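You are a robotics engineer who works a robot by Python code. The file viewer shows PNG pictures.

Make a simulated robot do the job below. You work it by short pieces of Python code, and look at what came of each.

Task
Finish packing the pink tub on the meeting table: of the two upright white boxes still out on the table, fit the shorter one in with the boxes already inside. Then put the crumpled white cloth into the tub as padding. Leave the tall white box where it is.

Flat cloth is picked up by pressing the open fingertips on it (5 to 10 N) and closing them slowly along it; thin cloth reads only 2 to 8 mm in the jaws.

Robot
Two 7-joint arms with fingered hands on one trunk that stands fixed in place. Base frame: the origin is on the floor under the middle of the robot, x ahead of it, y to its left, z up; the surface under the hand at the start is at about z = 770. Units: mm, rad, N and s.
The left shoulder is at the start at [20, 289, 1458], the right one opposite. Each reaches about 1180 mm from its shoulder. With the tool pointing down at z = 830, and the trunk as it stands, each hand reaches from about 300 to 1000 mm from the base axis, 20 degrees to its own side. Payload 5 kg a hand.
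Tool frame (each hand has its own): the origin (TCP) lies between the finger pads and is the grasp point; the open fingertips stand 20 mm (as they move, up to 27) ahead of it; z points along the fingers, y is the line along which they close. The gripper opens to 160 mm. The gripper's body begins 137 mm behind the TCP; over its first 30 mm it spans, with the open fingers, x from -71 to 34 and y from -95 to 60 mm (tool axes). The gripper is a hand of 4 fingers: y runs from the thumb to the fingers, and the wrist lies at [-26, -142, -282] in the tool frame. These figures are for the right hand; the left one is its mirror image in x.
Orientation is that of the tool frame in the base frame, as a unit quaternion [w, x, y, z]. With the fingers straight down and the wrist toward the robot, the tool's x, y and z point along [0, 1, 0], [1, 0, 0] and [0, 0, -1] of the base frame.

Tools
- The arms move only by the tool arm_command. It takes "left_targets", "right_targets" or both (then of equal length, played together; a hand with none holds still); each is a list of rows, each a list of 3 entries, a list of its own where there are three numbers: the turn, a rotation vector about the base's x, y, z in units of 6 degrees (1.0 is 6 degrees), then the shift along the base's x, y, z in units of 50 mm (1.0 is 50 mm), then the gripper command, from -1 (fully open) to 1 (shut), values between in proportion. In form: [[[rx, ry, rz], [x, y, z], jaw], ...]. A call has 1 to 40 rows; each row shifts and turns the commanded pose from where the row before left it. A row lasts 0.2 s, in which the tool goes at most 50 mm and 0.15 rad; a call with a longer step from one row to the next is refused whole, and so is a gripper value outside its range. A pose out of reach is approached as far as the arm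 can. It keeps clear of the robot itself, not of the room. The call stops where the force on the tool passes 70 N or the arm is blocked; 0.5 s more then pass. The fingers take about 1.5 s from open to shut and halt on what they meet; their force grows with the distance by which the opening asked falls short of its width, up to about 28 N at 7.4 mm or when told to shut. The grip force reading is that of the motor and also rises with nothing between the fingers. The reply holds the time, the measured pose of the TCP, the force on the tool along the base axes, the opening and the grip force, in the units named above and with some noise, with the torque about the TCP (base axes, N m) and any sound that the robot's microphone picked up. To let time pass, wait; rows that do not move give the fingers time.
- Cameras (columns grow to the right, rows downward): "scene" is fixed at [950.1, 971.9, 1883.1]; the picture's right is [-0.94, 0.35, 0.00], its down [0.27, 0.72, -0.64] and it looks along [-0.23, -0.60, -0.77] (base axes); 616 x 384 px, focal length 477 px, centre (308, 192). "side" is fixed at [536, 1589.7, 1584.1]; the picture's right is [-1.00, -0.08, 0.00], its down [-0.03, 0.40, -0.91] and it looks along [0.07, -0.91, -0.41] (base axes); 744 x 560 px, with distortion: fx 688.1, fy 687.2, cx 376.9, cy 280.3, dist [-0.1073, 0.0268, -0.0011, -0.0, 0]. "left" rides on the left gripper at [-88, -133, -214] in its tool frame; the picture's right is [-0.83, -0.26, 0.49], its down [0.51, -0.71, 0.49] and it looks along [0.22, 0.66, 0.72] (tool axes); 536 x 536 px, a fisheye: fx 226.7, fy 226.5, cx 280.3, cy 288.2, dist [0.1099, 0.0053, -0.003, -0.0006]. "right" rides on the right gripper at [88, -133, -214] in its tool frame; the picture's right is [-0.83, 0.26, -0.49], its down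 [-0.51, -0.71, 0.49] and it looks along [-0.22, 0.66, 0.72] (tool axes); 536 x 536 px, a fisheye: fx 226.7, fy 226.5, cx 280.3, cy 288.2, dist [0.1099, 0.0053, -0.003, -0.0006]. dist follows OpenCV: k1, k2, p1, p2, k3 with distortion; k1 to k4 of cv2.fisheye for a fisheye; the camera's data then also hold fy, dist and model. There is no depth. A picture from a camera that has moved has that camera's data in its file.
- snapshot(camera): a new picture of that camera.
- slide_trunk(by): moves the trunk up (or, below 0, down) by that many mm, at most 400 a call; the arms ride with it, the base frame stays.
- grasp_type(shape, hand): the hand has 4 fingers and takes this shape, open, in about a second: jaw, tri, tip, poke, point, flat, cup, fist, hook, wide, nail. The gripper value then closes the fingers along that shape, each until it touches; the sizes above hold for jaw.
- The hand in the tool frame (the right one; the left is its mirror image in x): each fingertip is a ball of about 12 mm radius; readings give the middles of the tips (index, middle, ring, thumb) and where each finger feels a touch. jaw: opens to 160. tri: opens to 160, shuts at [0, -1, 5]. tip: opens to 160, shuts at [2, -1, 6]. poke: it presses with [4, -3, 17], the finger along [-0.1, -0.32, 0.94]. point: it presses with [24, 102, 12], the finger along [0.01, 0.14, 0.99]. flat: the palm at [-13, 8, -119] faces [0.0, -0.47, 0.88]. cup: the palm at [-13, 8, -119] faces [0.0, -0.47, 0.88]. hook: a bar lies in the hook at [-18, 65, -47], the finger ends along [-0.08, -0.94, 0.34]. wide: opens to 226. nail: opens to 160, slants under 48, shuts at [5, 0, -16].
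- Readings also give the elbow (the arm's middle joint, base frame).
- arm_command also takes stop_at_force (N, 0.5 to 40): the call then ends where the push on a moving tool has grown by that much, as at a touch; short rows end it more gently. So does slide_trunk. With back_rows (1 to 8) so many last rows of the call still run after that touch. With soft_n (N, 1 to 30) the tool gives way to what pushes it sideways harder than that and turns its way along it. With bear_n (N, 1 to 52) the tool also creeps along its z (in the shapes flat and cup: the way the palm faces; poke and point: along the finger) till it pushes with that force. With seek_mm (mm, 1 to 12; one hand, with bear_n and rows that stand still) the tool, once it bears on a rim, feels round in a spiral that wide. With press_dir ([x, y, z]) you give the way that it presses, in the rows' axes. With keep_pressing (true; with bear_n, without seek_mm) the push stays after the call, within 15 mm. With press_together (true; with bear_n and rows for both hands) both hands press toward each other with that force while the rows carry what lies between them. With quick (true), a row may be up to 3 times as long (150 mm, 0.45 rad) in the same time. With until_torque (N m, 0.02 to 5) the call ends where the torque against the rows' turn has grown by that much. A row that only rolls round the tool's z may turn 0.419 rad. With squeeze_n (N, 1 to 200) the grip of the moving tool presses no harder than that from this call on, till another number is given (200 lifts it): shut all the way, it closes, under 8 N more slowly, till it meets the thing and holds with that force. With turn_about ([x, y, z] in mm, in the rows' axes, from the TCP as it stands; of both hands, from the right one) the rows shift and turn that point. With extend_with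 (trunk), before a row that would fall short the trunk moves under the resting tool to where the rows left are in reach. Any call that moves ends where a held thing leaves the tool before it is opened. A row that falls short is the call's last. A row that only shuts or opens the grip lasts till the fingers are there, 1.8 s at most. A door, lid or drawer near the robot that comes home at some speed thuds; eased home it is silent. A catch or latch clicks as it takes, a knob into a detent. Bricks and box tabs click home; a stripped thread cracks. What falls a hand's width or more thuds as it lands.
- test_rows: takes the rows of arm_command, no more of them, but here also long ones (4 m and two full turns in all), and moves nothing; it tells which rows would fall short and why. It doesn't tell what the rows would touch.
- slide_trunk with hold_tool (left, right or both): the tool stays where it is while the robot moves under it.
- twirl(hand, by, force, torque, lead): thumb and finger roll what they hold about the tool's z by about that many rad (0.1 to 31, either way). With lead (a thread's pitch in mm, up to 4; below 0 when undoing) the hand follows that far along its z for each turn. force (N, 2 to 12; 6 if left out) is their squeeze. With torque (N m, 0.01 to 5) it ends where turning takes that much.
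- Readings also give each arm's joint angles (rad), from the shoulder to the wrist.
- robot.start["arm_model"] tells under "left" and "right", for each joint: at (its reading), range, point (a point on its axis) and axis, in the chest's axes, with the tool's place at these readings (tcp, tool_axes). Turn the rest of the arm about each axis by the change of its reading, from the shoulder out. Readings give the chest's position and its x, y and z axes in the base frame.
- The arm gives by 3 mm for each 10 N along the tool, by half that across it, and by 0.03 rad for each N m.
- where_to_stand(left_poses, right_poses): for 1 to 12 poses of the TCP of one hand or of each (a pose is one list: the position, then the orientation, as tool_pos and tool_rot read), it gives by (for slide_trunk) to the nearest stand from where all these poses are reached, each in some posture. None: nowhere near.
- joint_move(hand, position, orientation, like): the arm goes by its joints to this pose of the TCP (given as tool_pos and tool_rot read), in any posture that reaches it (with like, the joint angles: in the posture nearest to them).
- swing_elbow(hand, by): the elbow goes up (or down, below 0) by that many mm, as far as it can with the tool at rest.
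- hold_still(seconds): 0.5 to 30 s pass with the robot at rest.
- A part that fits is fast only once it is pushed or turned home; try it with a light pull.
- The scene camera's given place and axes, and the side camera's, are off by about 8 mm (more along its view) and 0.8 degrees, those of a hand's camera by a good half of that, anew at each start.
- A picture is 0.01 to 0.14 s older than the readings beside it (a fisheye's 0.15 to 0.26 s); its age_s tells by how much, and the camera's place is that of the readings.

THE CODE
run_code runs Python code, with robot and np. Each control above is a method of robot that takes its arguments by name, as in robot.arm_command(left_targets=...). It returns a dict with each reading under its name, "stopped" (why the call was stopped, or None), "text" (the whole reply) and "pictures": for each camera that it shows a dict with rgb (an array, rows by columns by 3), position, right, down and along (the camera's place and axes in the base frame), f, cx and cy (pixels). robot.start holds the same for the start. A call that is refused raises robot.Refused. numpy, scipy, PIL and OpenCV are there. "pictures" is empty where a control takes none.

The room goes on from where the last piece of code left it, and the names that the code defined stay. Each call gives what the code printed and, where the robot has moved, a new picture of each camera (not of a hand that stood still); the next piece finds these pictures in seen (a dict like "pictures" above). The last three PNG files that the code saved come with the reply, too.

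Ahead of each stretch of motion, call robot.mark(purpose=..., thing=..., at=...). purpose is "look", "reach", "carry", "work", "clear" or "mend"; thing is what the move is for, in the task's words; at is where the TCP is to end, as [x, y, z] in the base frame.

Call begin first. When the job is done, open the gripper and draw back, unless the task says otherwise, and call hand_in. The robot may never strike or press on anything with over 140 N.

Request:
begin()

```text
The code runs in /workdir/runs/start0.
time_s: 0.0
left_tool_pos: [557.2, 411.7, 1276.3]
left_tool_rot: [0.0, 0.707, 0.707, -0.001]
left_wrist_force: [0.5, -0.2, -0.6]
left_moment: [-0.01, 0.03, -0.01]
left_grip_width: 159.3
left_grasp_force: 0.1
left_shape: jaw
left_fingertips: [[-10.8, 91.4, 4.8], [19.5, 91.7, 5.1], [47.9, 93.4, 0.1], [0.6, -92.6, 2.1]]
left_joint angles: [2.96, 0.279, -0.257, 2.276, -1.18, 0.009, 0.803]
left_elbow: [131.3, 422.2, 1873.1]
right_tool_pos: [775.8, -113.9, 1173.2]
right_tool_rot: [0.0, 0.707, 0.707, -0.001]
right_wrist_force: [-0.1, -0.4, -0.3]
right_moment: [0.0, -0.01, 0.0]
right_grip_width: 159.7
right_grasp_force: 0.1
right_shape: jaw
right_fingertips: [[11.6, 91.3, 5.7], [-19.9, 92.1, 5.8], [-47.4, 93.2, 0.1], [-0.1, -93.8, 2.7]]
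right_joint angles: [2.246, 0.215, 0.576, 1.695, 1.428, 0.588, -1.597]
right_elbow: [383.6, -366.2, 1710.9]
trunk travel left (down, up): [-460.0, 230.0]
chest position: [9.9, 3.3, 1456.4]
chest axes: [[1.0, 0.0, -0.0071], [0.0, 1.0, -0.0014], [0.0071, 0.0014, 1.0]]
at 0 s; pictures: scene, right, left, side
```

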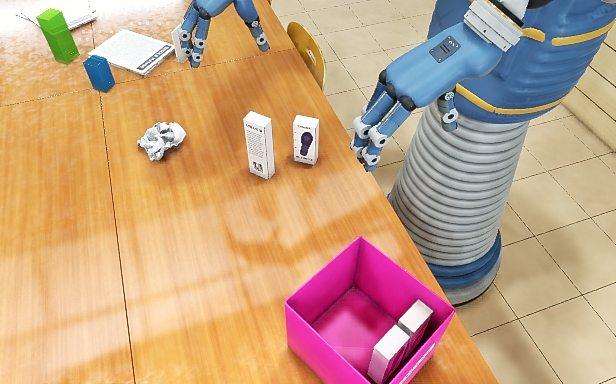

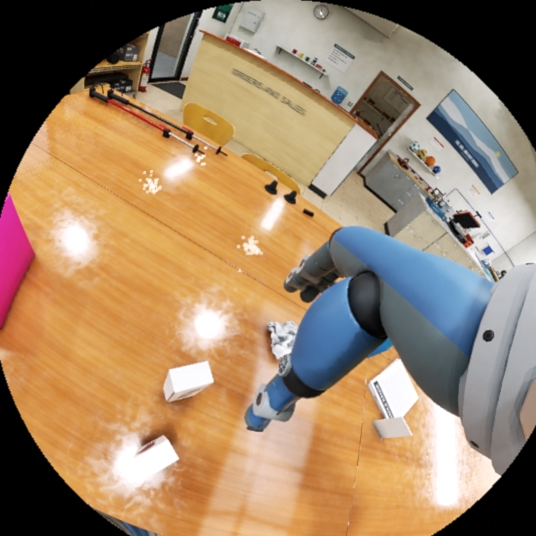

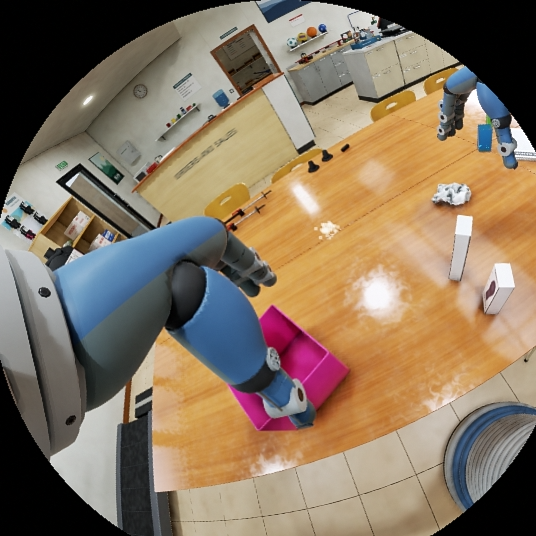

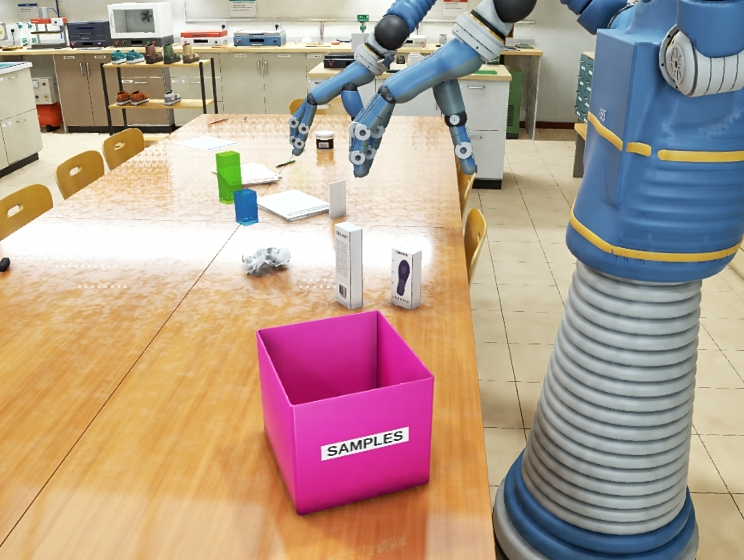

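```python
import cv2, numpy as np
from PIL import Image
P=robot.start['pictures']
for k,v in P.items():
    print(k,{a:(np.round(b,4).tolist() if isinstance(b,(list,np.ndarray,tuple)) else b) for a,b in v.items() if a!='rgb'}, v['rgb'].shape)
def crop(p,x0,y0,x1,y1,s,name):
    im=p['rgb'][y0:y1,x0:x1]
    im=cv2.resize(im,None,fx=s,fy=s,interpolation=cv2.INTER_CUBIC)
    Image.fromarray(im).save(name)
crop(P['scene'],270,220,470,384,5,'a.png')
crop(P['scene'],120,90,340,200,5,'b.png')
crop(P['side'],230,200,450,330,5,'c.png')
print(robot.start.keys())
print(robot.start['arm_model'])
```

```text
scene {'position': [950.1, 971.9, 1883.1], 'right': [-0.9352, 0.3541, 0.0], 'down': [0.2716, 0.7175, -0.6414], 'along': [-0.2271, -0.5998, -0.7672], 'f': 477.1, 'cx': 308.0, 'cy': 192.0, 'age_s': 0.08} (384, 616, 3)
right {'position': [643.4, -25.0, 1388.8], 'right': [0.2598, -0.834, 0.4867], 'down': [-0.7083, -0.5072, -0.491], 'along': [0.6564, -0.2172, -0.7225], 'f': 226.7, 'cx': 280.3, 'cy': 288.2, 'fy': 226.5, 'dist': [0.1099, 0.0053, -0.003, -0.0006], 'model': 'fisheye', 'age_s': 0.198} (536, 536, 3)
left {'position': [426.5, 326.0, 1490.7], 'right': [-0.2603, -0.836, -0.483], 'down': [-0.7095, 0.5049, -0.4915], 'along': [0.6548, 0.2148, -0.7246], 'f': 226.7, 'cx': 280.3, 'cy': 288.2, 'fy': 226.5, 'dist': [0.1099, 0.0053, -0.003, -0.0006], 'model': 'fisheye', 'age_s': 0.238} (536, 536, 3)
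side {'position': [536.0, 1589.7, 1584.1], 'right': [-0.9967, -0.0813, 0.0], 'down': [-0.033, 0.4048, -0.9138], 'along': [0.0743, -0.9108, -0.4061], 'f': 688.1, 'cx': 376.9, 'cy': 280.3, 'fy': 687.2, 'dist': [-0.1073, 0.0268, -0.0011, -0.0, 0.0], 'model': 'radial', 'age_s': 0.058} (560, 744, 3)
dict_keys(['stopped', 'text', 'time_s', 'left_tool_pos', 'left_tool_rot', 'left_wrist_force', 'left_moment', 'left_grip_width', 'left_grasp_force', 'left_shape', 'left_fingertips', 'left_joint angles', 'left_elbow', 'right_tool_pos', 'right_tool_rot', 'right_wrist_force', 'right_moment', 'right_grip_width', 'right_grasp_force', 'right_shape', 'right_fingertips', 'right_joint angles', 'right_elbow', 'trunk travel left (down, up)', 'chest position', 'chest axes', 'pictures', 'arm_model'])
{'left': {'at': [2.95938, 0.27995, -0.25691, 2.27626, -1.17967, 0.00908, 0.80268], 'range': [[-1.15192, 2.96706], [-0.40143, 2.56563], [-2.56563, 2.56563], [0.03491, 2.51327], [-2.86234, 2.86234], [-2.00713, 2.00713], [-3.00197, 3.00197]], 'point': [[9.7, 206.1, 1.3], [9.7, 287.0, 1.4], [32.1, 323.8, 128.4], [117.1, 418.4, 416.6], [222.9, 432.1, 331.3], [393.3, 434.4, 108.2], [426.9, 434.4, 64.7]], 'axis': [[0.0, -1.0, -0.0014], [-0.9847, -0.0003, 0.1743], [-0.1675, -0.2749, -0.9468], [-0.2968, 0.9299, -0.2175], [-0.6071, -0.0079, 0.7946], [-0.5684, -0.6945, -0.4411], [-0.6121, -0.0014, 0.7908]], 'slides': [False, False, False, False, False, False, False], 'tcp': [539.3, 408.4, -171.9], 'tool_axes': [[-0.0006, 1.0, 0.0013], [0.9999, 0.0005, 0.0129], [0.0129, 0.0013, -0.9999]]}, 'right': {'at': [2.24676, 0.2145, 0.57648, 1.69419, 1.4275, 0.58748, -1.59767], 'range': [[-1.15192, 2.96706], [-0.40143, 2.56563], [-2.56563, 2.56563], [0.03491, 2.51327], [-2.86234, 2.86234], [-2.00713, 2.00713], [-3.00197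, 3.00197]], 'point': [[9.7, -210.3, 0.7], [9.7, -291.2, 0.6], [111.3, -319.9, 83.3], [370.0, -368.3, 256.3], [467.6, -300.0, 189.4], [613.8, -144.0, 7.6], [647.5, -143.9, -35.9]], 'axis': [[0.0, -1.0, -0.0014], [0.6312, 0.0011, -0.7756], [0.7579, -0.2138, 0.6164], [-0.2056, 0.8184, 0.5366], [0.5211, 0.5556, -0.6478], [-0.7905, 0.0281, -0.6118], [0.6121, 0.0019, -0.7908]], 'slides': [False, False, False, False, False, False, False], 'tcp': [759.9, -116.9, -272.5], 'tool_axes': [[-0.0002, 1.0, 0.0023], [0.9999, 0.0002, 0.0129], [0.0129, 0.0023, -0.9999]]}}
at 0 s; pictures: a.png, b.png, c.png
```

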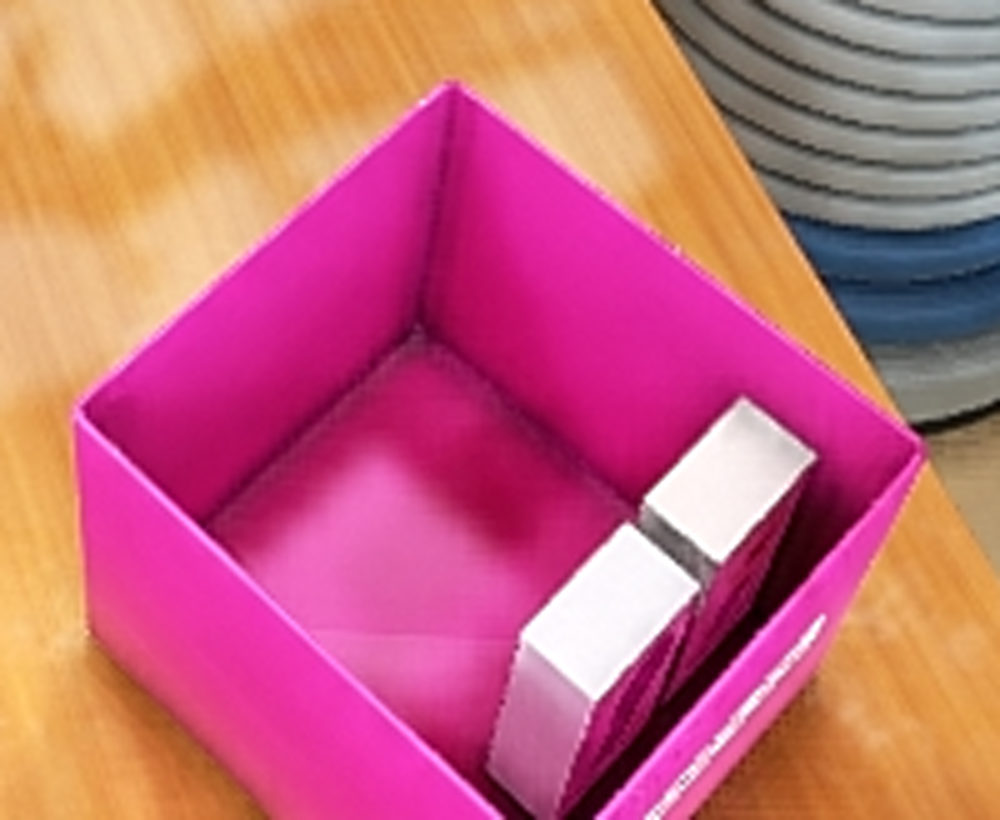

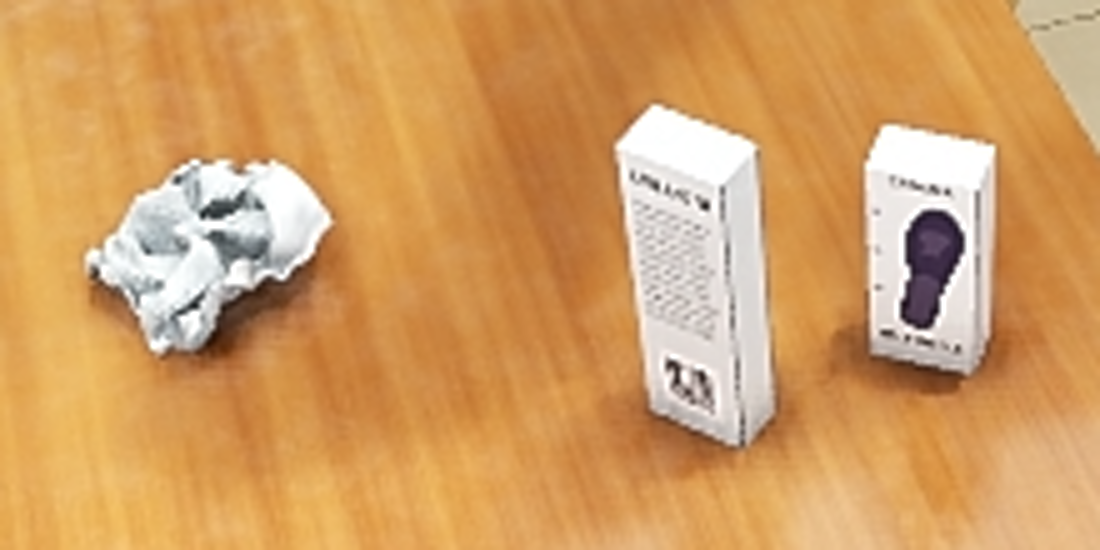

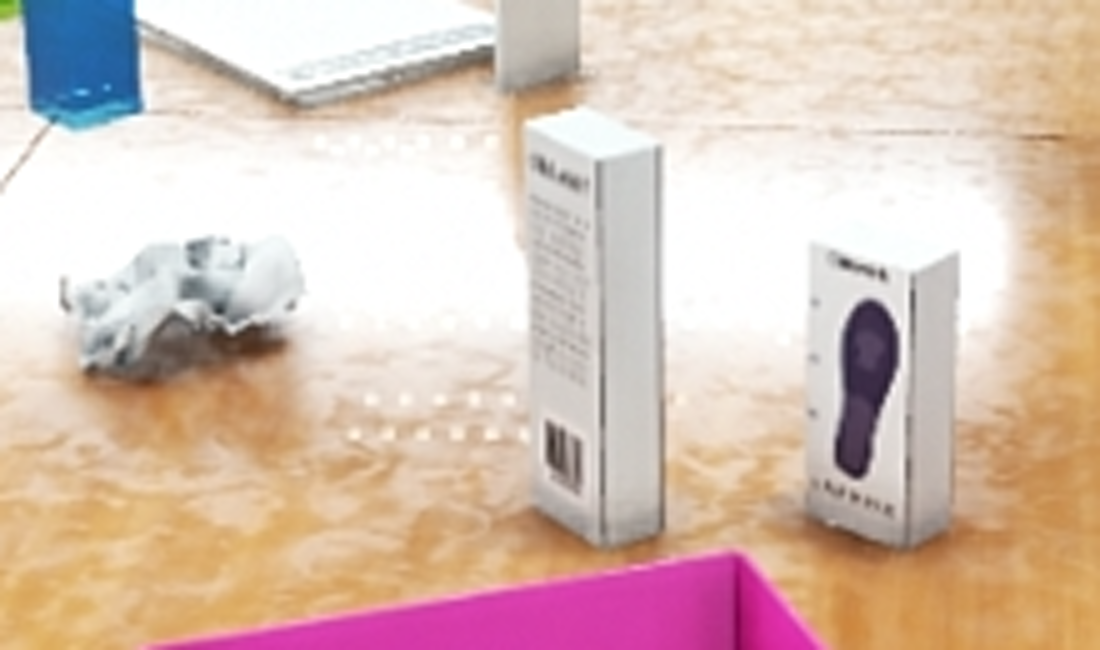

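```python
def ray(p,u,v):
    R=np.array([p['right'],p['down'],p['along']],float).T
    K=np.array([[p['f'],0,p['cx']],[0,p.get('fy',p['f']),p['cy']],[0,0,1]])
    pt=np.array([[[u,v]]],float)
    m=p.get('model')
    if m=='fisheye':
        x,y=(u-p['cx'])/p['f'],(v-p['cy'])/p['fy']
        rd=np.hypot(x,y); k=p['dist']; th=rd
        for i in range(30):
            f=th*(1+k[0]*th**2+k[1]*th**4+k[2]*th**6+k[3]*th**8)-rd
            df=1+3*k[0]*th**2+5*k[1]*th**4+7*k[2]*th**6+9*k[3]*th**8
            th-=f/df
        d=np.array([np.sin(th)*x/max(rd,1e-9),np.sin(th)*y/max(rd,1e-9),np.cos(th)])
    elif m=='radial':
        q=cv2.undistortPoints(pt,K,np.array(p['dist']))[0,0]; d=np.array([q[0],q[1],1])
    else:
        d=np.array([(u-p['cx'])/p['f'],(v-p['cy'])/p['f'],1])
    d=R@d
    return np.array(p['position'],float),d/np.linalg.norm(d)
def proj(p,X):
    R=np.array([p['right'],p['down'],p['along']],float)
    X=np.atleast_2d(np.array(X,float))
    c=(X-np.array(p['position']))@R.T
    m=p.get('model')
    if m=='fisheye':
        r=np.hypot(c[:,0],c[:,1]); th=np.arctan2(r,c[:,2]); k=p['dist']
        rd=th*(1+k[0]*th**2+k[1]*th**4+k[2]*th**6+k[3]*th**8)
        x=c[:,0]/r*rd; y=c[:,1]/r*rd
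    else:
        x=c[:,0]/c[:,2]; y=c[:,1]/c[:,2]
        if m=='radial':
            k1,k2,p1,p2,k3=p['dist']; r2=x*x+y*y; s=1+k1*r2+k2*r2**2+k3*r2**3
            x,y=x*s+2*p1*x*y+p2*(r2+2*x*x), y*s+p1*(r2+2*y*y)+2*p2*x*y
    return np.stack([p['cx']+p['f']*x,p['cy']+p.get('fy',p['f'])*y],1)
def onz(p,u,v,z):
    o,d=ray(p,u,v); return o+d*(z-o[2])/d[2]
def tri(obs):
    A=np.zeros((3,3));b=np.zeros(3); rs=[]
    for p,u,v in obs:
        o,d=ray(p,u,v); M=np.eye(3)-np.outer(d,d); A+=M;b+=M@o; rs.append((o,M))
    X=np.linalg.solve(A,b)
    return X,[round(float(np.linalg.norm(M@(X-o))),1) for o,M in rs]
def gcrop(p,x0,y0,x1,y1,s,name,pts=None,step=10,lines=None):
    im=p['rgb'][y0:y1,x0:x1]
    im=np.ascontiguousarray(cv2.resize(im,None,fx=s,fy=s,interpolation=cv2.INTER_CUBIC))
    f=lambda u,v:(int(round((u-x0+0.5)*s-0.5)),int(round((v-y0+0.5)*s-0.5)))
    for x in range((x0//step+1)*step,x1,step):
        a=f(x,y0); cv2.line(im,(a[0],0),(a[0],8),(0,0,0),1); cv2.putText(im,str(x),(a[0]-12,20),cv2.FONT_HERSHEY_SIMPLEX,0.38,(0,0,0),1)
    for y in range((y0//step+1)*step,y1,step):
        a=f(x0,y); cv2.line(im,(0,a[1]),(8,a[1]),(0,0,0),1); cv2.putText(im,str(y),(10,a[1]+4),cv2.FONT_HERSHEY_SIMPLEX,0.38,(0,0,0),1)
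    if pts is not None:
        for u,v in pts: cv2.circle(im,f(u,v),3,(0,255,0),1)
    if lines is not None:
        for a,b in lines: cv2.line(im,f(*a),f(*b),(0,255,0),1)
    Image.fromarray(im).save(name)
gcrop(P['right'],120,310,320,500,5,'a.png')
gcrop(P['left'],410,170,536,330,6,'b.png')
gcrop(P['left'],215,290,365,440,6,'c.png')
```

```text
at 0 s; pictures: a.png, b.png, c.png
```

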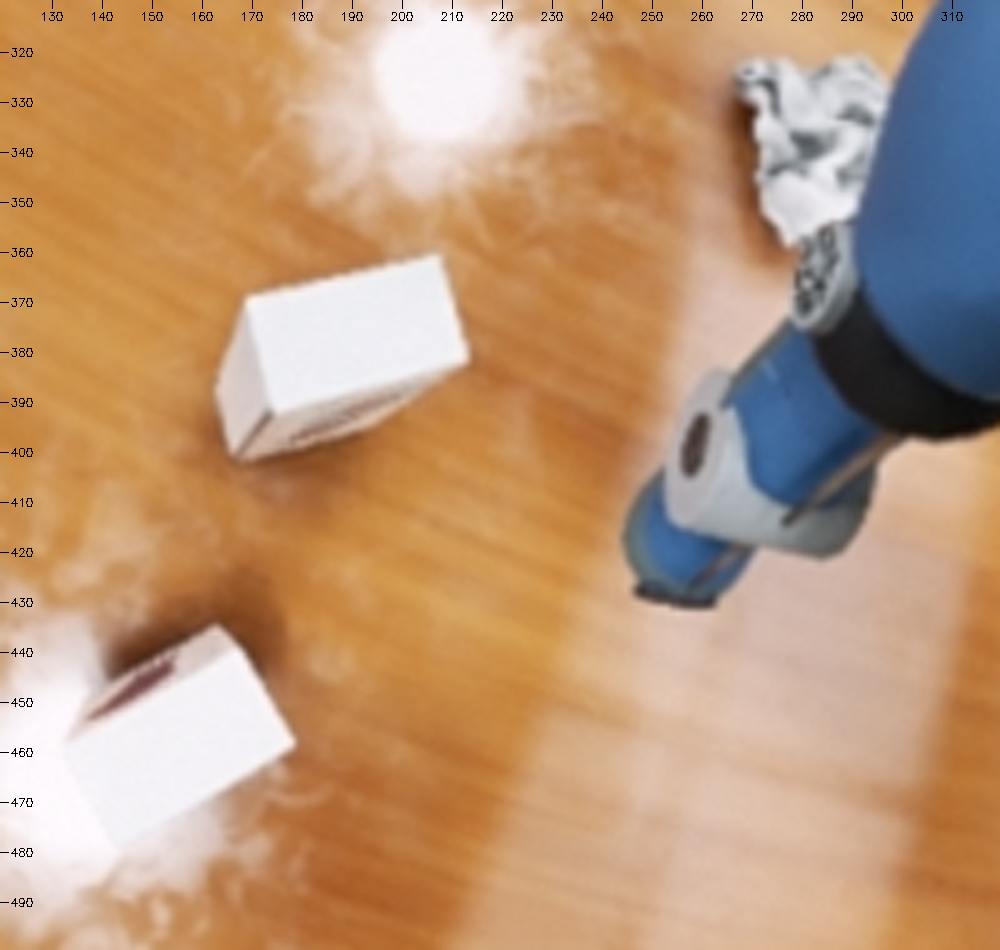

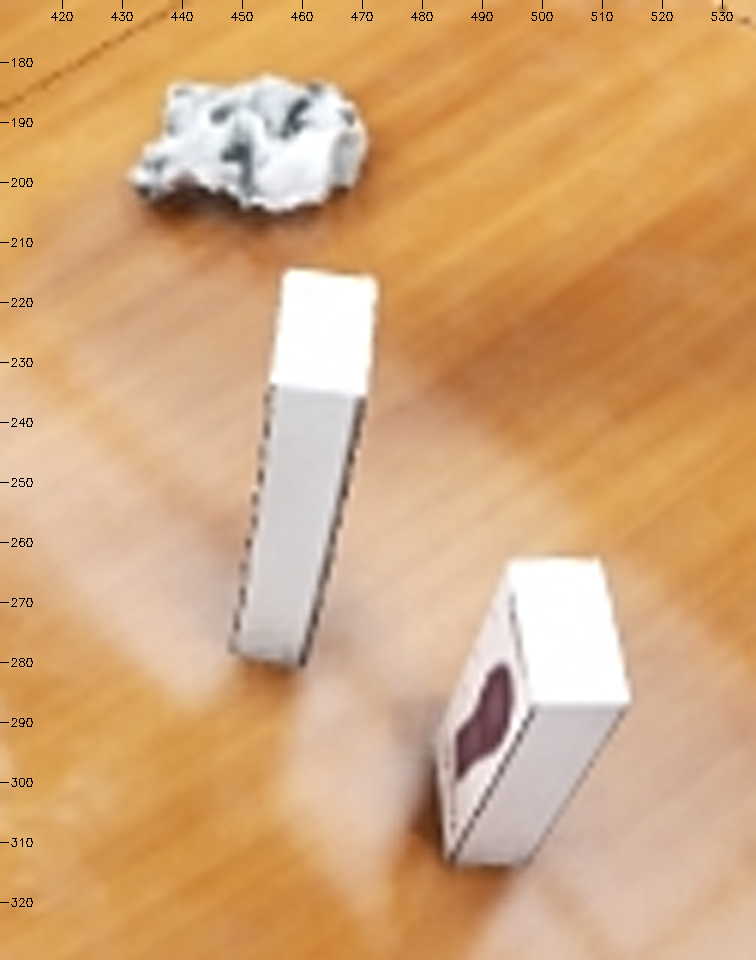

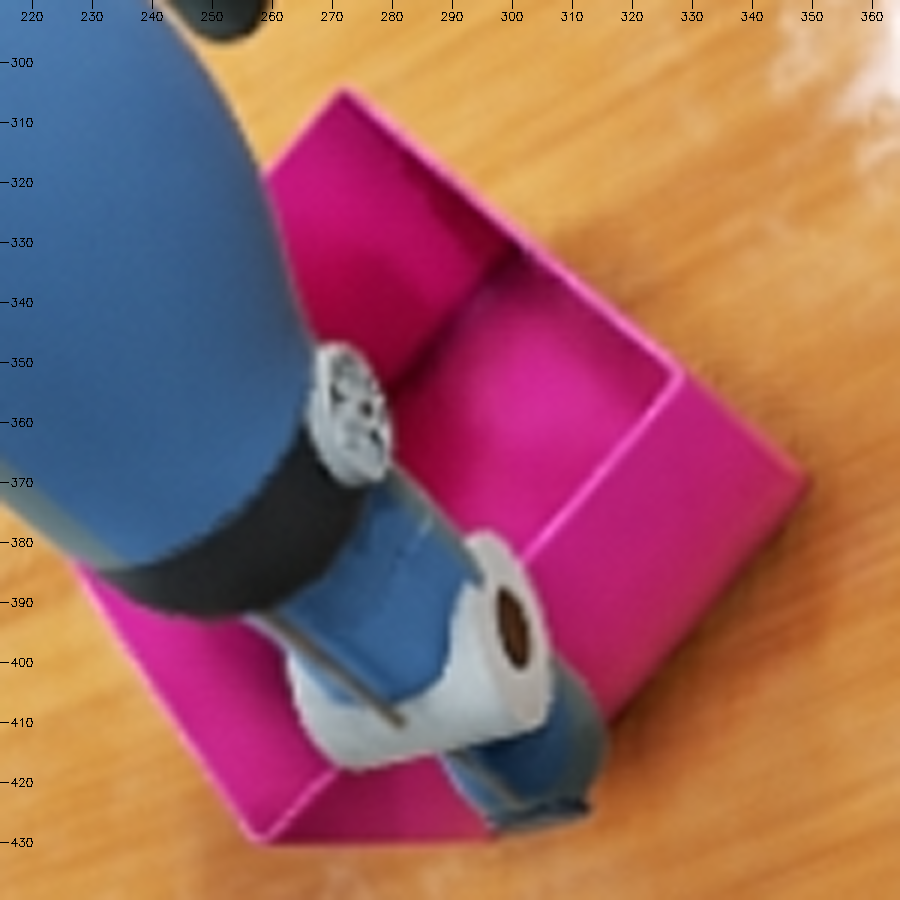

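```python
gcrop(P['side'],240,295,450,525,4,'a.png')
gcrop(P['scene'],235,100,330,190,10,'b.png',step=5)
gcrop(P['side'],325,210,435,320,9,'c.png',step=5)
```

```text
at 0 s; pictures: a.png, b.png, c.png
```

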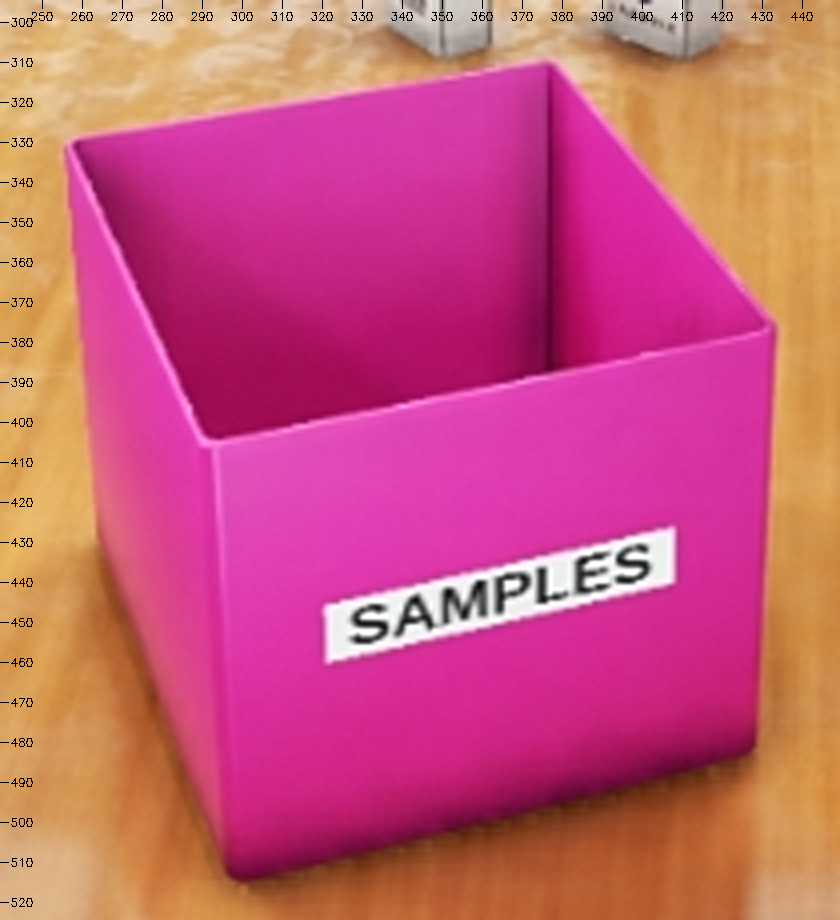

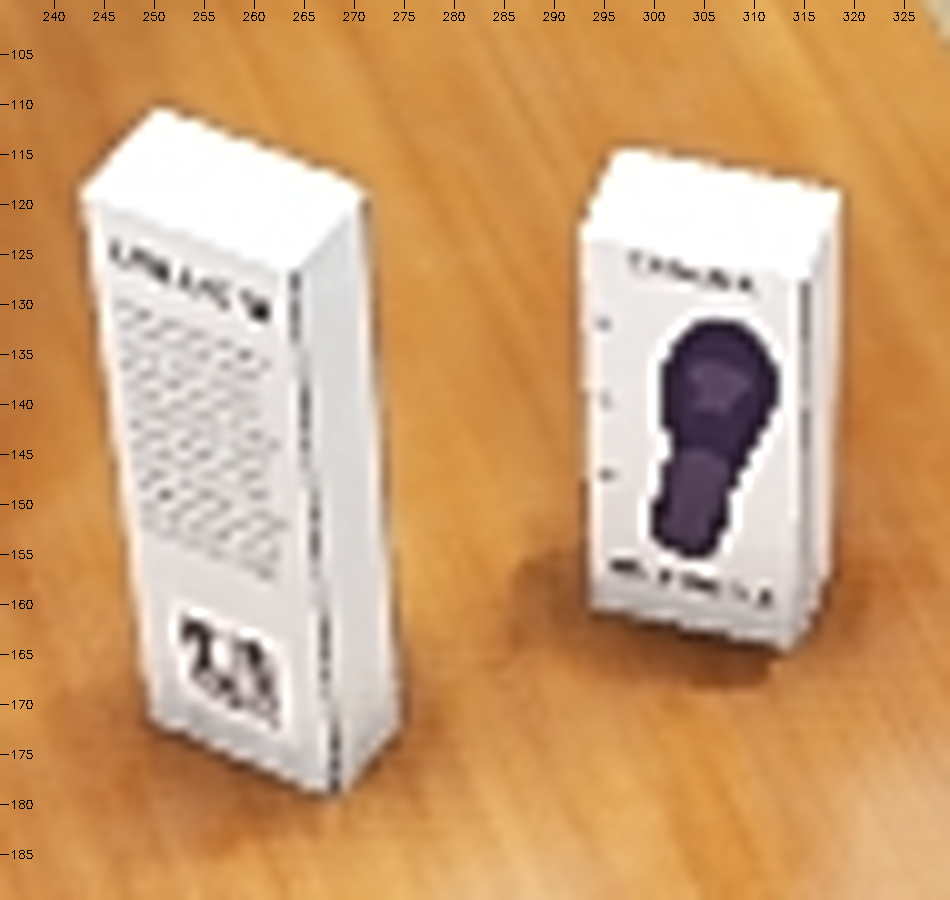

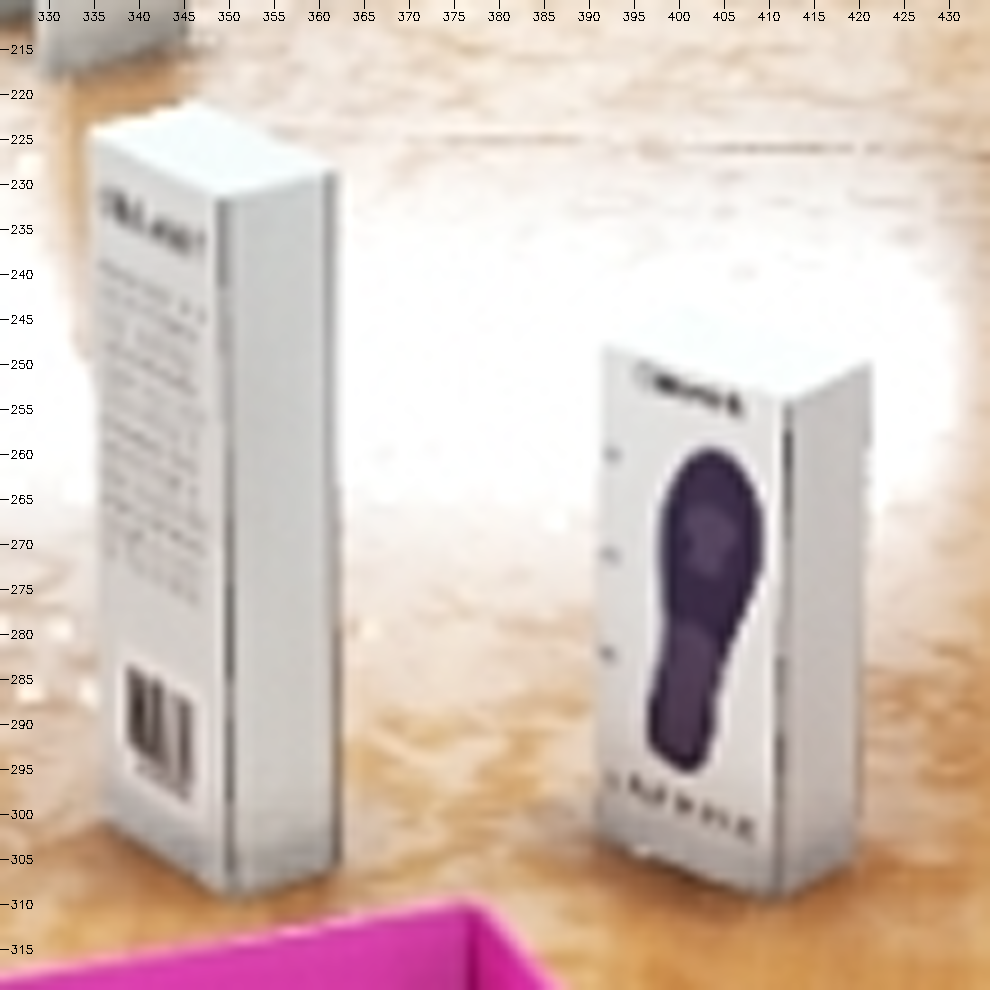

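```python
from scipy.optimize import least_squares
from scipy.spatial.transform import Rotation as Rot
def adj(p,d):
    q=dict(p); R=Rot.from_rotvec(d[3:6]).as_matrix()
    q['position']=np.array(p['position'])+d[:3]
    for k in('right','down','along'): q[k]=R@np.array(p[k])
    return q
def corners(b,z0):
    x,y,yaw,L,W,H=b; u=np.array([np.cos(yaw),np.sin(yaw),0]); v=np.array([-u[1],u[0],0]); c=np.array([x,y,z0])
    o={}
    for n,(a,bb) in dict(A=(1,1),B=(-1,1),C=(-1,-1),D=(1,-1)).items():
        o[n+'0']=c+a*L/2*u+bb*W/2*v; o[n]=o[n+'0']+[0,0,H]
    return o
OBS={'short':{'scene':dict(A=(292.7,122.7),B=(315,127),C=(318.8,118.5),D=(296.5,114.3),A0=(293.7,160.3),B0=(313.8,164.5)),
 'side':dict(A=(391.5,248),B=(412.3,254.3),C=(421.3,250),A0=(390.5,303),B0=(411,309.3),C0=(420,305)),
 'left':dict(A=(494.5,263.3),B=(498.5,287),C=(514.5,286.7),D=(509.5,263),B0=(485,313.7),C0=(498,313.5)),
 'right':dict(A=(167.5,439),B=(132.5,458),C=(143,479),D=(178.7,458.5),A0=(163,434.5))},
'tall':{'scene':dict(A=(242.7,118.8),B=(264,126.8),C=(271.5,118.8),D=(250.5,110.2),A0=(249.7,171.5),B0=(268.3,179.3),C0=(274.8,171.5)),
 'side':dict(A=(334.5,224),B=(349.5,231.5),C=(362,228.8),D=(346.5,221),A0=(336,301),B0=(350.3,309.3),C0=(362.5,306)),
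 'left':dict(A=(457.3,214.5),B=(455,233.5),C=(470.5,235.7),D=(472.5,216),B0=(448,278.5),C0=(460.3,280.3)),
 'right':dict(A=(207.5,360.5),B=(168.7,369),C=(174,392),D=(213.7,381),B0=(162.7,388),C0=(167,402))},
'tub':{'scene':dict(C=(360.3,235.7),D=(284.7,301.3),B=(454.5,309.3),D0=(287,346)),
 'side':dict(C=(377.5,309.5),D=(255.7,330),A=(291,406.3),B=(433.7,376.3),A0=(298,516),B0=(429,482.5),D0=(264,430)),
 'left':dict(C=(328.8,351.7),D=(272,304),B=(258,430.5),C0=(349.5,370))}}
cams=['scene','side','left','right']
def res(x,verbose=False):
    r=[];C={}
    for i,c in enumerate(cams):
        d=x[6*i:6*i+6]; C[c]=adj(P[c],d); s=1 if i<2 else .55
        r+=list(d[:3]/(6*s))+list(d[3:]/(0.010*s))
    z0=x[24]; r.append((z0-770)/5)
    for j,n in enumerate(OBS):
        cs=corners(x[25+6*j:31+6*j],z0)
        for c,o in OBS[n].items():
            for k,uv in o.items():
                e=proj(C[c],cs[k])[0]-uv; r+=list(e/0.7)
                if verbose and np.linalg.norm(e)>1.2: print(n,c,k,e.round(1))
    return np.array(r)
x0=np.r_[np.zeros(24),770,500,0,-.5,70,35,130,620,0,-.7,70,35,180,580,550,-.2,220,220,200]
s=least_squares(res,x0,x_scale='jac'); res(s.x,True)
np.set_printoptions(suppress=True,precision=3,linewidth=160)
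print(s.cost); print(s.x[:24].reshape(4,6)); print(s.x[24]); B=s.x[25:].reshape(3,6); print(B, np.degrees(B[:,2]))
sd=np.sqrt(np.diag(np.linalg.inv(s.jac.T@s.jac))); print(sd[24],sd[25:].reshape(3,6))
CA={c:adj(P[c],s.x[6*i:6*i+6]) for i,c in enumerate(cams)}; Z0=s.x[24]; XS=s.x.copy()
gcrop(P['scene'],355,285,450,384,10,'a.png',step=5)
gcrop(P['scene'],128,110,198,172,14,'b.png',step=5)
gcrop(P['side'],232,235,302,285,14,'c.png',step=5)
```

```text
tall right B0 [ 0.  -1.5]
21.954935652409443
[[ 3.936 -5.712 -4.044 -0.005  0.007  0.016]
 [ 3.296  2.922 -2.586  0.006  0.002 -0.006]
 [-2.045 -0.255 -1.585  0.001  0.001  0.001]
 [-0.143  1.099  4.471  0.006 -0.005  0.003]]
767.9777984658472
[[587.617 -58.59   -0.63   68.425  39.352 157.871]
 [736.918 -48.721  -0.85   69.448  38.654 218.714]
 [679.389 583.593   0.437 235.491 254.597 220.162]] [-36.103 -48.704  25.064]
3.126664213192825 [[2.836 3.241 0.011 0.821 0.83  1.179]
 [2.901 3.173 0.01  0.892 0.739 1.21 ]
 [2.486 2.488 0.004 1.154 1.364 1.456]]
at 0 s; pictures: a.png, b.png, c.png
```

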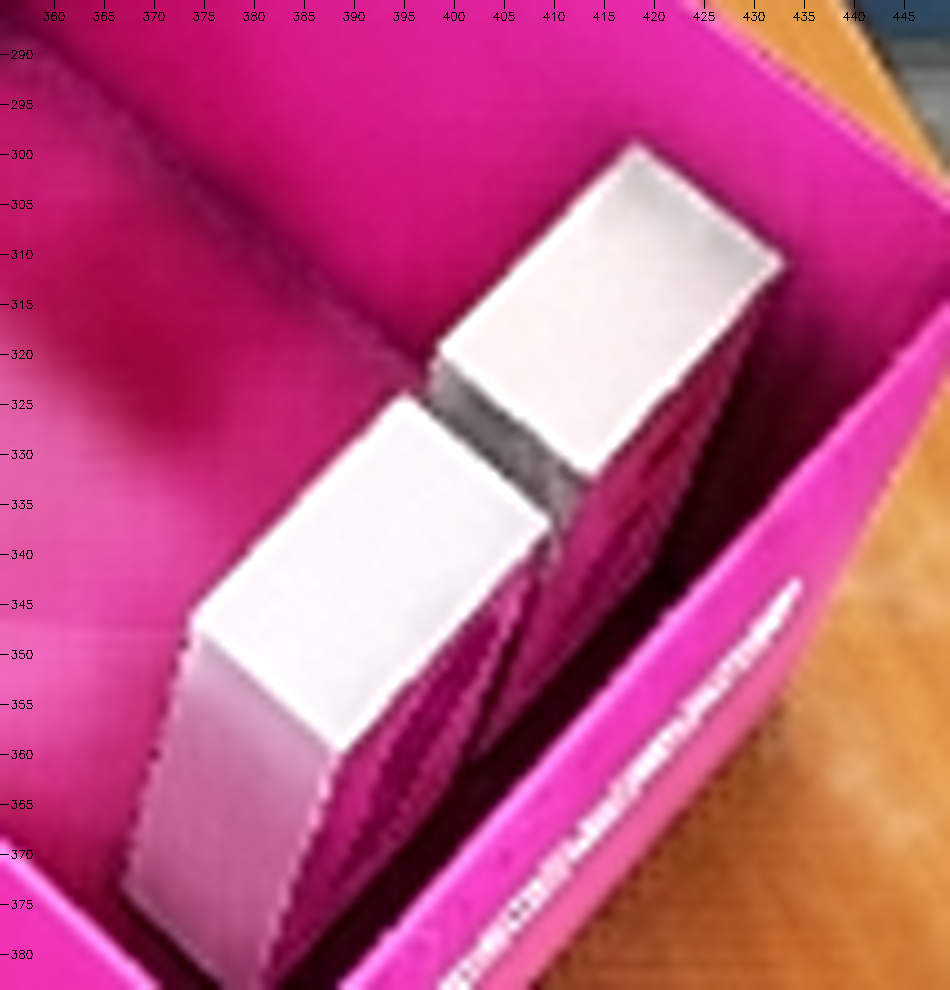

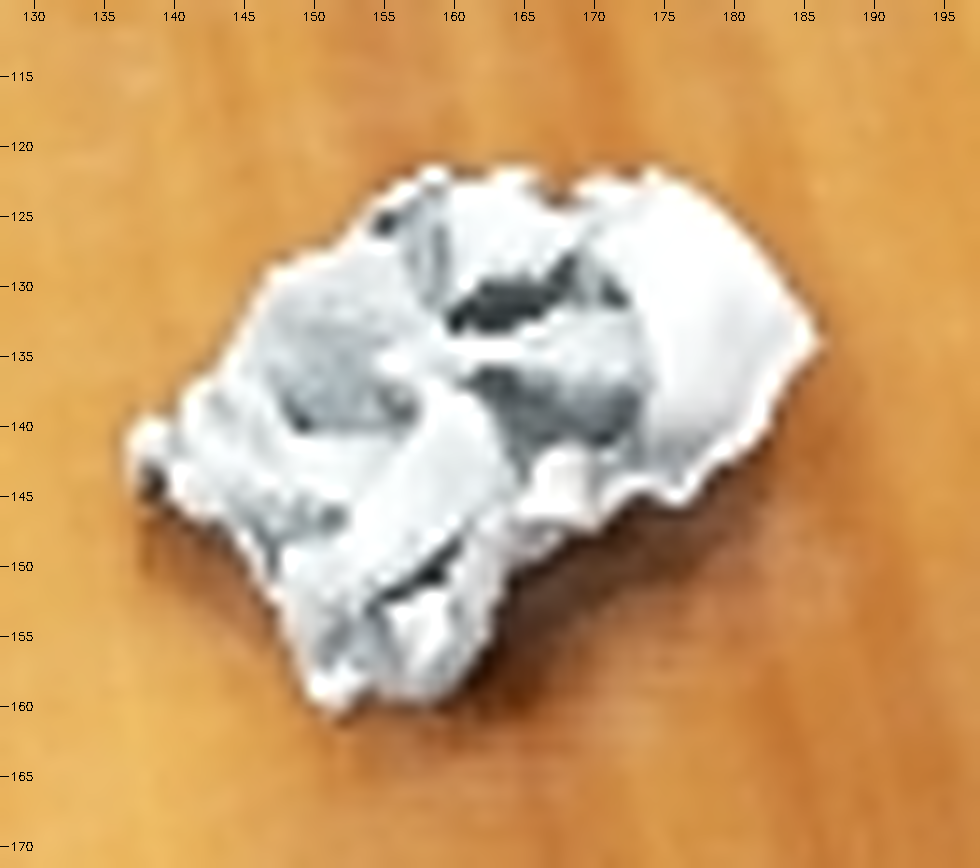

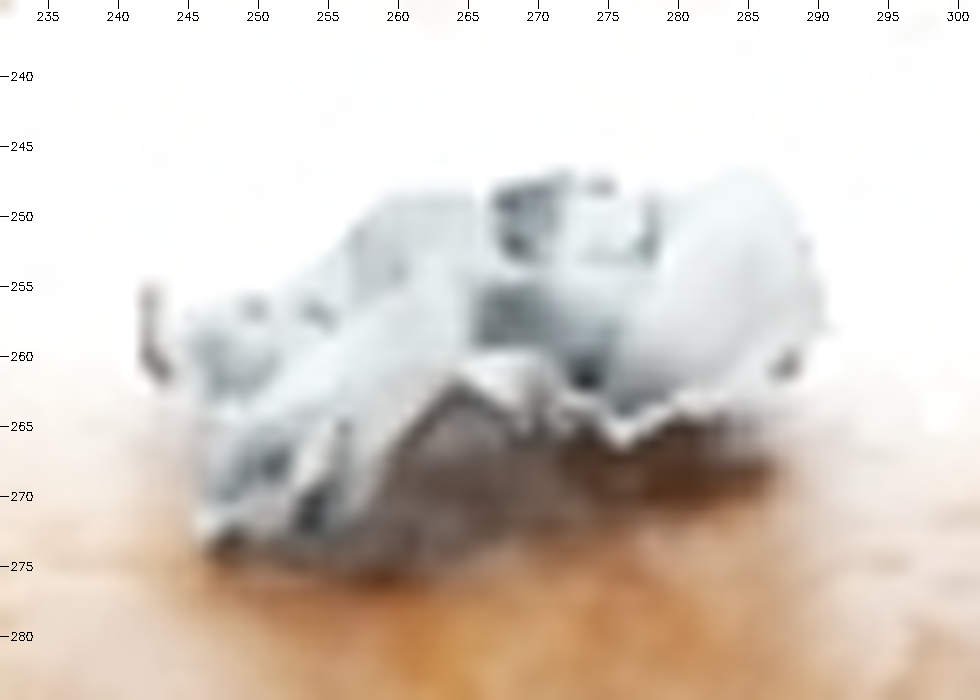

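```python
tub=B[2]; tc=np.array([tub[0],tub[1],0]); tu=np.array([np.cos(tub[2]),np.sin(tub[2]),0]); tv=np.array([-tu[1],tu[0],0])
def intub(X): return np.array([(X-tc)@tu,(X-tc)@tv,X[2]])
sc=CA['scene']
for H in (140,150,160,170):
    print(H)
    for pts in ([(418,298.7),(433.3,310.7),(413.3,332.3),(398.3,319.5)],[(395,323.8),(409.7,336.7),(388.3,360.3),(373.5,346.3)]):
        X=[intub(onz(sc,*q,Z0+H)) for q in pts]; print(np.round(X,0)[:,:2].tolist(), np.linalg.norm(X[0]-X[1]).round(1),np.linalg.norm(X[1]-X[2]).round(1))
print('bottoms',intub(onz(sc,366.7,373.5,Z0+3)),intub(onz(sc,420,341,Z0+3)),intub(onz(sc,353.5,285.5,Z0+3)))
print({k:v.round(0) for k,v in corners(tub,Z0).items()})
# cloth
print(tri([(sc,138,143),(CA['side'],243,259)]),tri([(sc,186,134),(CA['side'],290.5,258)]),tri([(sc,151,159),(CA['side'],246.5,272)]),tri([(sc,176,145),(CA['side'],276,266)]),tri([(sc,167,144),(CA['side'],268,261)]))
out=[(137,141),(147,129),(158,122),(175,122),(186,134),(176,145),(165,149),(159,159),(151,160),(146,149)]
print([onz(sc,*q,Z0+25).round(0).tolist() for q in out])
out=[(431.5,199),(438,184),(455,182),(465,184),(471,193),(468,200),(457,205),(441,199)]
print([onz(CA['left'],*q,Z0+25).round(0).tolist() for q in out])
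out=[(267,324),(272,321),(292,321),(297,328),(277,358),(271,345)]
print([onz(CA['right'],*q,Z0+25).round(0).tolist() for q in out])
```

```text
140
[[-128.0, 46.0], [-128.0, 87.0], [-56.0, 87.0], [-57.0, 46.0]] 41.4 71.8
[[-44.0, 47.0], [-43.0, 87.0], [29.0, 87.0], [28.0, 46.0]] 40.2 71.9
150
[[-122.0, 48.0], [-122.0, 89.0], [-51.0, 88.0], [-52.0, 48.0]] 41.0 71.0
[[-39.0, 49.0], [-38.0, 89.0], [33.0, 89.0], [32.0, 48.0]] 39.8 71.2
160
[[-117.0, 50.0], [-117.0, 90.0], [-47.0, 90.0], [-47.0, 50.0]] 40.6 70.3
[[-34.0, 51.0], [-34.0, 90.0], [37.0, 90.0], [36.0, 50.0]] 39.4 70.5
170
[[-111.0, 52.0], [-111.0, 92.0], [-42.0, 91.0], [-42.0, 51.0]] 40.1 69.5
[[-30.0, 53.0], [-29.0, 92.0], [41.0, 91.0], [40.0, 52.0]] 39.0 69.7
bottoms [ 34.611  51.17  770.978] [-115.828   91.046  770.978] [-114.629 -121.908  770.978]
{'A0': array([732., 749., 768.]), 'A': array([732., 749., 988.]), 'B0': array([519., 649., 768.]), 'B': array([519., 649., 988.]), 'C0': array([627., 418., 768.]), 'C': array([627., 418., 988.]), 'D0': array([840., 518., 768.]), 'D': array([840., 518., 988.])}
(array([1089.304, -293.128,  784.078]), [0.5, 0.5]) (array([ 933.808, -255.653,  808.045]), [0.2, 0.2]) (array([1059.443, -213.234,  776.478]), [1.2, 1.2]) (array([ 973.854, -234.82 ,  789.97 ]), [0.3, 0.3]) (array([ 998.594, -235.037,  804.078]), [1.5, 1.5])
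[[1091.0, -293.0, 793.0], [1052.0, -341.0, 793.0], [1012.0, -364.0, 793.0], [958.0, -345.0, 793.0], [933.0, -273.0, 793.0], [974.0, -232.0, 793.0], [1010.0, -225.0, 793.0], [1035.0, -186.0, 793.0], [1059.0, -190.0, 793.0], [1068.0, -246.0, 793.0]]
[[1043.0, -199.0, 793.0], [1097.0, -284.0, 793.0], [1057.0, -344.0, 793.0], [1019.0, -363.0, 793.0], [963.0, -338.0, 793.0], [941.0, -299.0, 793.0], [949.0, -247.0, 793.0], [1017.0, -226.0, 793.0]]
[[1030.0, -199.0, 793.0], [1049.0, -212.0, 793.0], [1090.0, -280.0, 793.0], [1075.0, -306.0, 793.0], [939.0, -267.0, 793.0], [969.0, -235.0, 793.0]]
at 0 s; pictures: none, as the robot has not moved
```

```python
def Rtool(yaw_deg,tilt_deg=0,roll_deg=0):
    # yaw: heading of tool y (thumb->fingers); tilt: fingers lean forward along heading
    R0=np.array([[0,1,0],[1,0,0],[0,0,-1]],float).T
    return Rot.from_euler('z',yaw_deg,degrees=True).as_matrix()@Rot.from_euler('y',-tilt_deg,degrees=True).as_matrix()@Rot.from_euler('x',roll_deg,degrees=True).as_matrix()@R0
def quat(R):
    q=Rot.from_matrix(R).as_quat(); return [float(q[3]),float(q[0]),float(q[1]),float(q[2])]
def Rq(q): return Rot.from_quat([q[1],q[2],q[3],q[0]]).as_matrix()
def pose(p,R): return [float(a) for a in p]+quat(R)
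def tubp(u,v,z): return tc+u*tu+v*tv+np.array([0,0,z])
print(robot.where_to_stand(right_poses=[pose([1015,-280,790],Rtool(0))]))
print(robot.where_to_stand(right_poses=[pose([1015,-280,790],Rtool(0,10))])['text'])
for z in (860,950):
  for yaw in (25,50,70,90,115):
    for tilt in (0,15,30,45):
        r=robot.where_to_stand(right_poses=[pose(tubp(0,-55,z),Rtool(yaw,tilt))])
        print(z,yaw,tilt,r.get('by'))
```

```text
{'stopped': None, 'text': 'by: None', 'by': None, 'pictures': {}}
by: -400.0
860 25 0 None
860 25 15 None
860 25 30 None
860 25 45 None
860 50 0 None
860 50 15 None
860 50 30 None
860 50 45 -400.0
860 70 0 None
860 70 15 None
860 70 30 None
860 70 45 -400.0
860 90 0 None
860 90 15 None
860 90 30 None
860 90 45 None
860 115 0 None
860 115 15 None
860 115 30 None
860 115 45 None
950 25 0 None
950 25 15 None
950 25 30 None
950 25 45 None
950 50 0 None
950 50 15 None
950 50 30 None
950 50 45 -400.0
950 70 0 None
950 70 15 None
950 70 30 None
950 70 45 -400.0
950 90 0 None
950 90 15 None
950 90 30 None
950 90 45 None
950 115 0 None
950 115 15 None
950 115 30 None
950 115 45 None
at 0 s; pictures: scene, side
```

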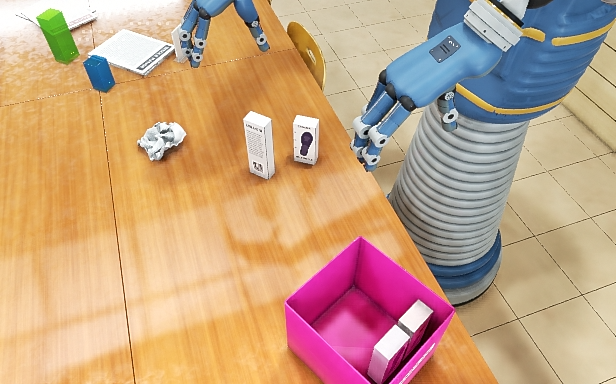

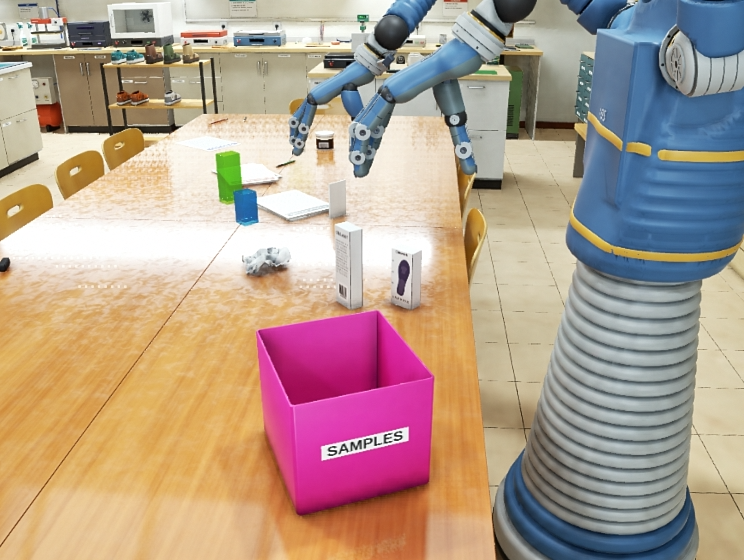

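```python
AM=robot.start['arm_model']; CH0=np.array(robot.start['chest position']); CAX=np.array(robot.start['chest axes']).T
def fk(h,q,dz=0,ch=None):
    m=AM[h]; R=np.eye(3); t=np.zeros(3); pts=[]
    for i in range(7):
        a=np.array(m['axis'][i]); a=a/np.linalg.norm(a); p=np.array(m['point'][i]); pts.append(R@p+t)
        Ri=Rot.from_rotvec(a*(q[i]-m['at'][i])).as_matrix()
        t=R@(p-Ri@p)+t; R=R@Ri
    c=(CH0 if ch is None else np.array(ch))+[0,0,dz]
    return CAX@(R@np.array(m['tcp'])+t)+c, CAX@R@np.array(m['tool_axes']).T, [CAX@p+c for p in pts]
for h in('left','right'):
    a=fk(h,robot.start[h+'_joint angles']); print(a[0],a[1].round(3).tolist(),np.round(a[2]).tolist())
def ik(h,p,R,dz=0,q0=None,margin=0.03):
    rg=np.array(AM[h]['range']); lo=rg[:,0]+margin; hi=rg[:,1]-margin
    q0=np.clip(np.array(q0 if q0 is not None else AM[h]['at']),lo+1e-3,hi-1e-3)
    def f(q):
        a,b,_=fk(h,q,dz); return np.r_[a-p,300*Rot.from_matrix(b@R.T).as_rotvec(),0.5*(q-q0)]
    s=least_squares(f,q0,bounds=(lo,hi),max_nfev=60); return s.x,np.linalg.norm(s.fun[:6])
for tilt in (0,10,15,20,25,30):
    print(tilt,[ (dz,round(ik('right',np.array([1015,-280,790.]),Rtool(0,tilt),dz)[1])) for dz in (0,-100,-150,-200,-300,-400)], robot.where_to_stand(right_poses=[pose([1015,-280,790],Rtool(0,tilt))])['by'])
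for tilt in (15,30,45):
    print('L',tilt,robot.where_to_stand(left_poses=[pose([1000,-270,795],Rtool(-35,tilt))])['by'])
```

```text
[ 548.223  411.669 1280.62 ] [[-0.001, 1.0, 0.007], [1.0, 0.001, 0.001], [0.001, 0.007, -1.0]] [[20.0, 209.0, 1457.0], [20.0, 290.0, 1457.0], [43.0, 327.0, 1584.0], [130.0, 422.0, 1872.0], [235.0, 436.0, 1786.0], [404.0, 438.0, 1562.0], [437.0, 438.0, 1518.0]]
[ 767.23  -114.525 1177.682] [[0.001, 1.0, 0.004], [1.0, -0.001, 0.001], [0.001, 0.004, -1.0]] [[20.0, -207.0, 1457.0], [20.0, -288.0, 1457.0], [122.0, -317.0, 1539.0], [382.0, -365.0, 1710.0], [479.0, -297.0, 1642.0], [624.0, -141.0, 1459.0], [657.0, -141.0, 1415.0]]
0 [(0, 63), (-100, 30), (-150, 18), (-200, 8), (-300, 0), (-400, 0)] None
10 [(0, 40), (-100, 2), (-150, 0), (-200, 0), (-300, 0), (-400, 0)] -400.0
15 [(0, 31), (-100, 0), (-150, 0), (-200, 0), (-300, 0), (-400, 0)] -400.0
20 [(0, 25), (-100, 0), (-150, 0), (-200, 0), (-300, 0), (-400, 0)] -400.0
25 [(0, 21), (-100, 0), (-150, 0), (-200, 0), (-300, 0), (-400, 0)] -400.0
30 [(0, 20), (-100, 0), (-150, 0), (-200, 0), (-300, 0), (-400, 0)] -400.0
L 15 None
L 30 None
L 45 None
at 0 s; pictures: scene, side
```

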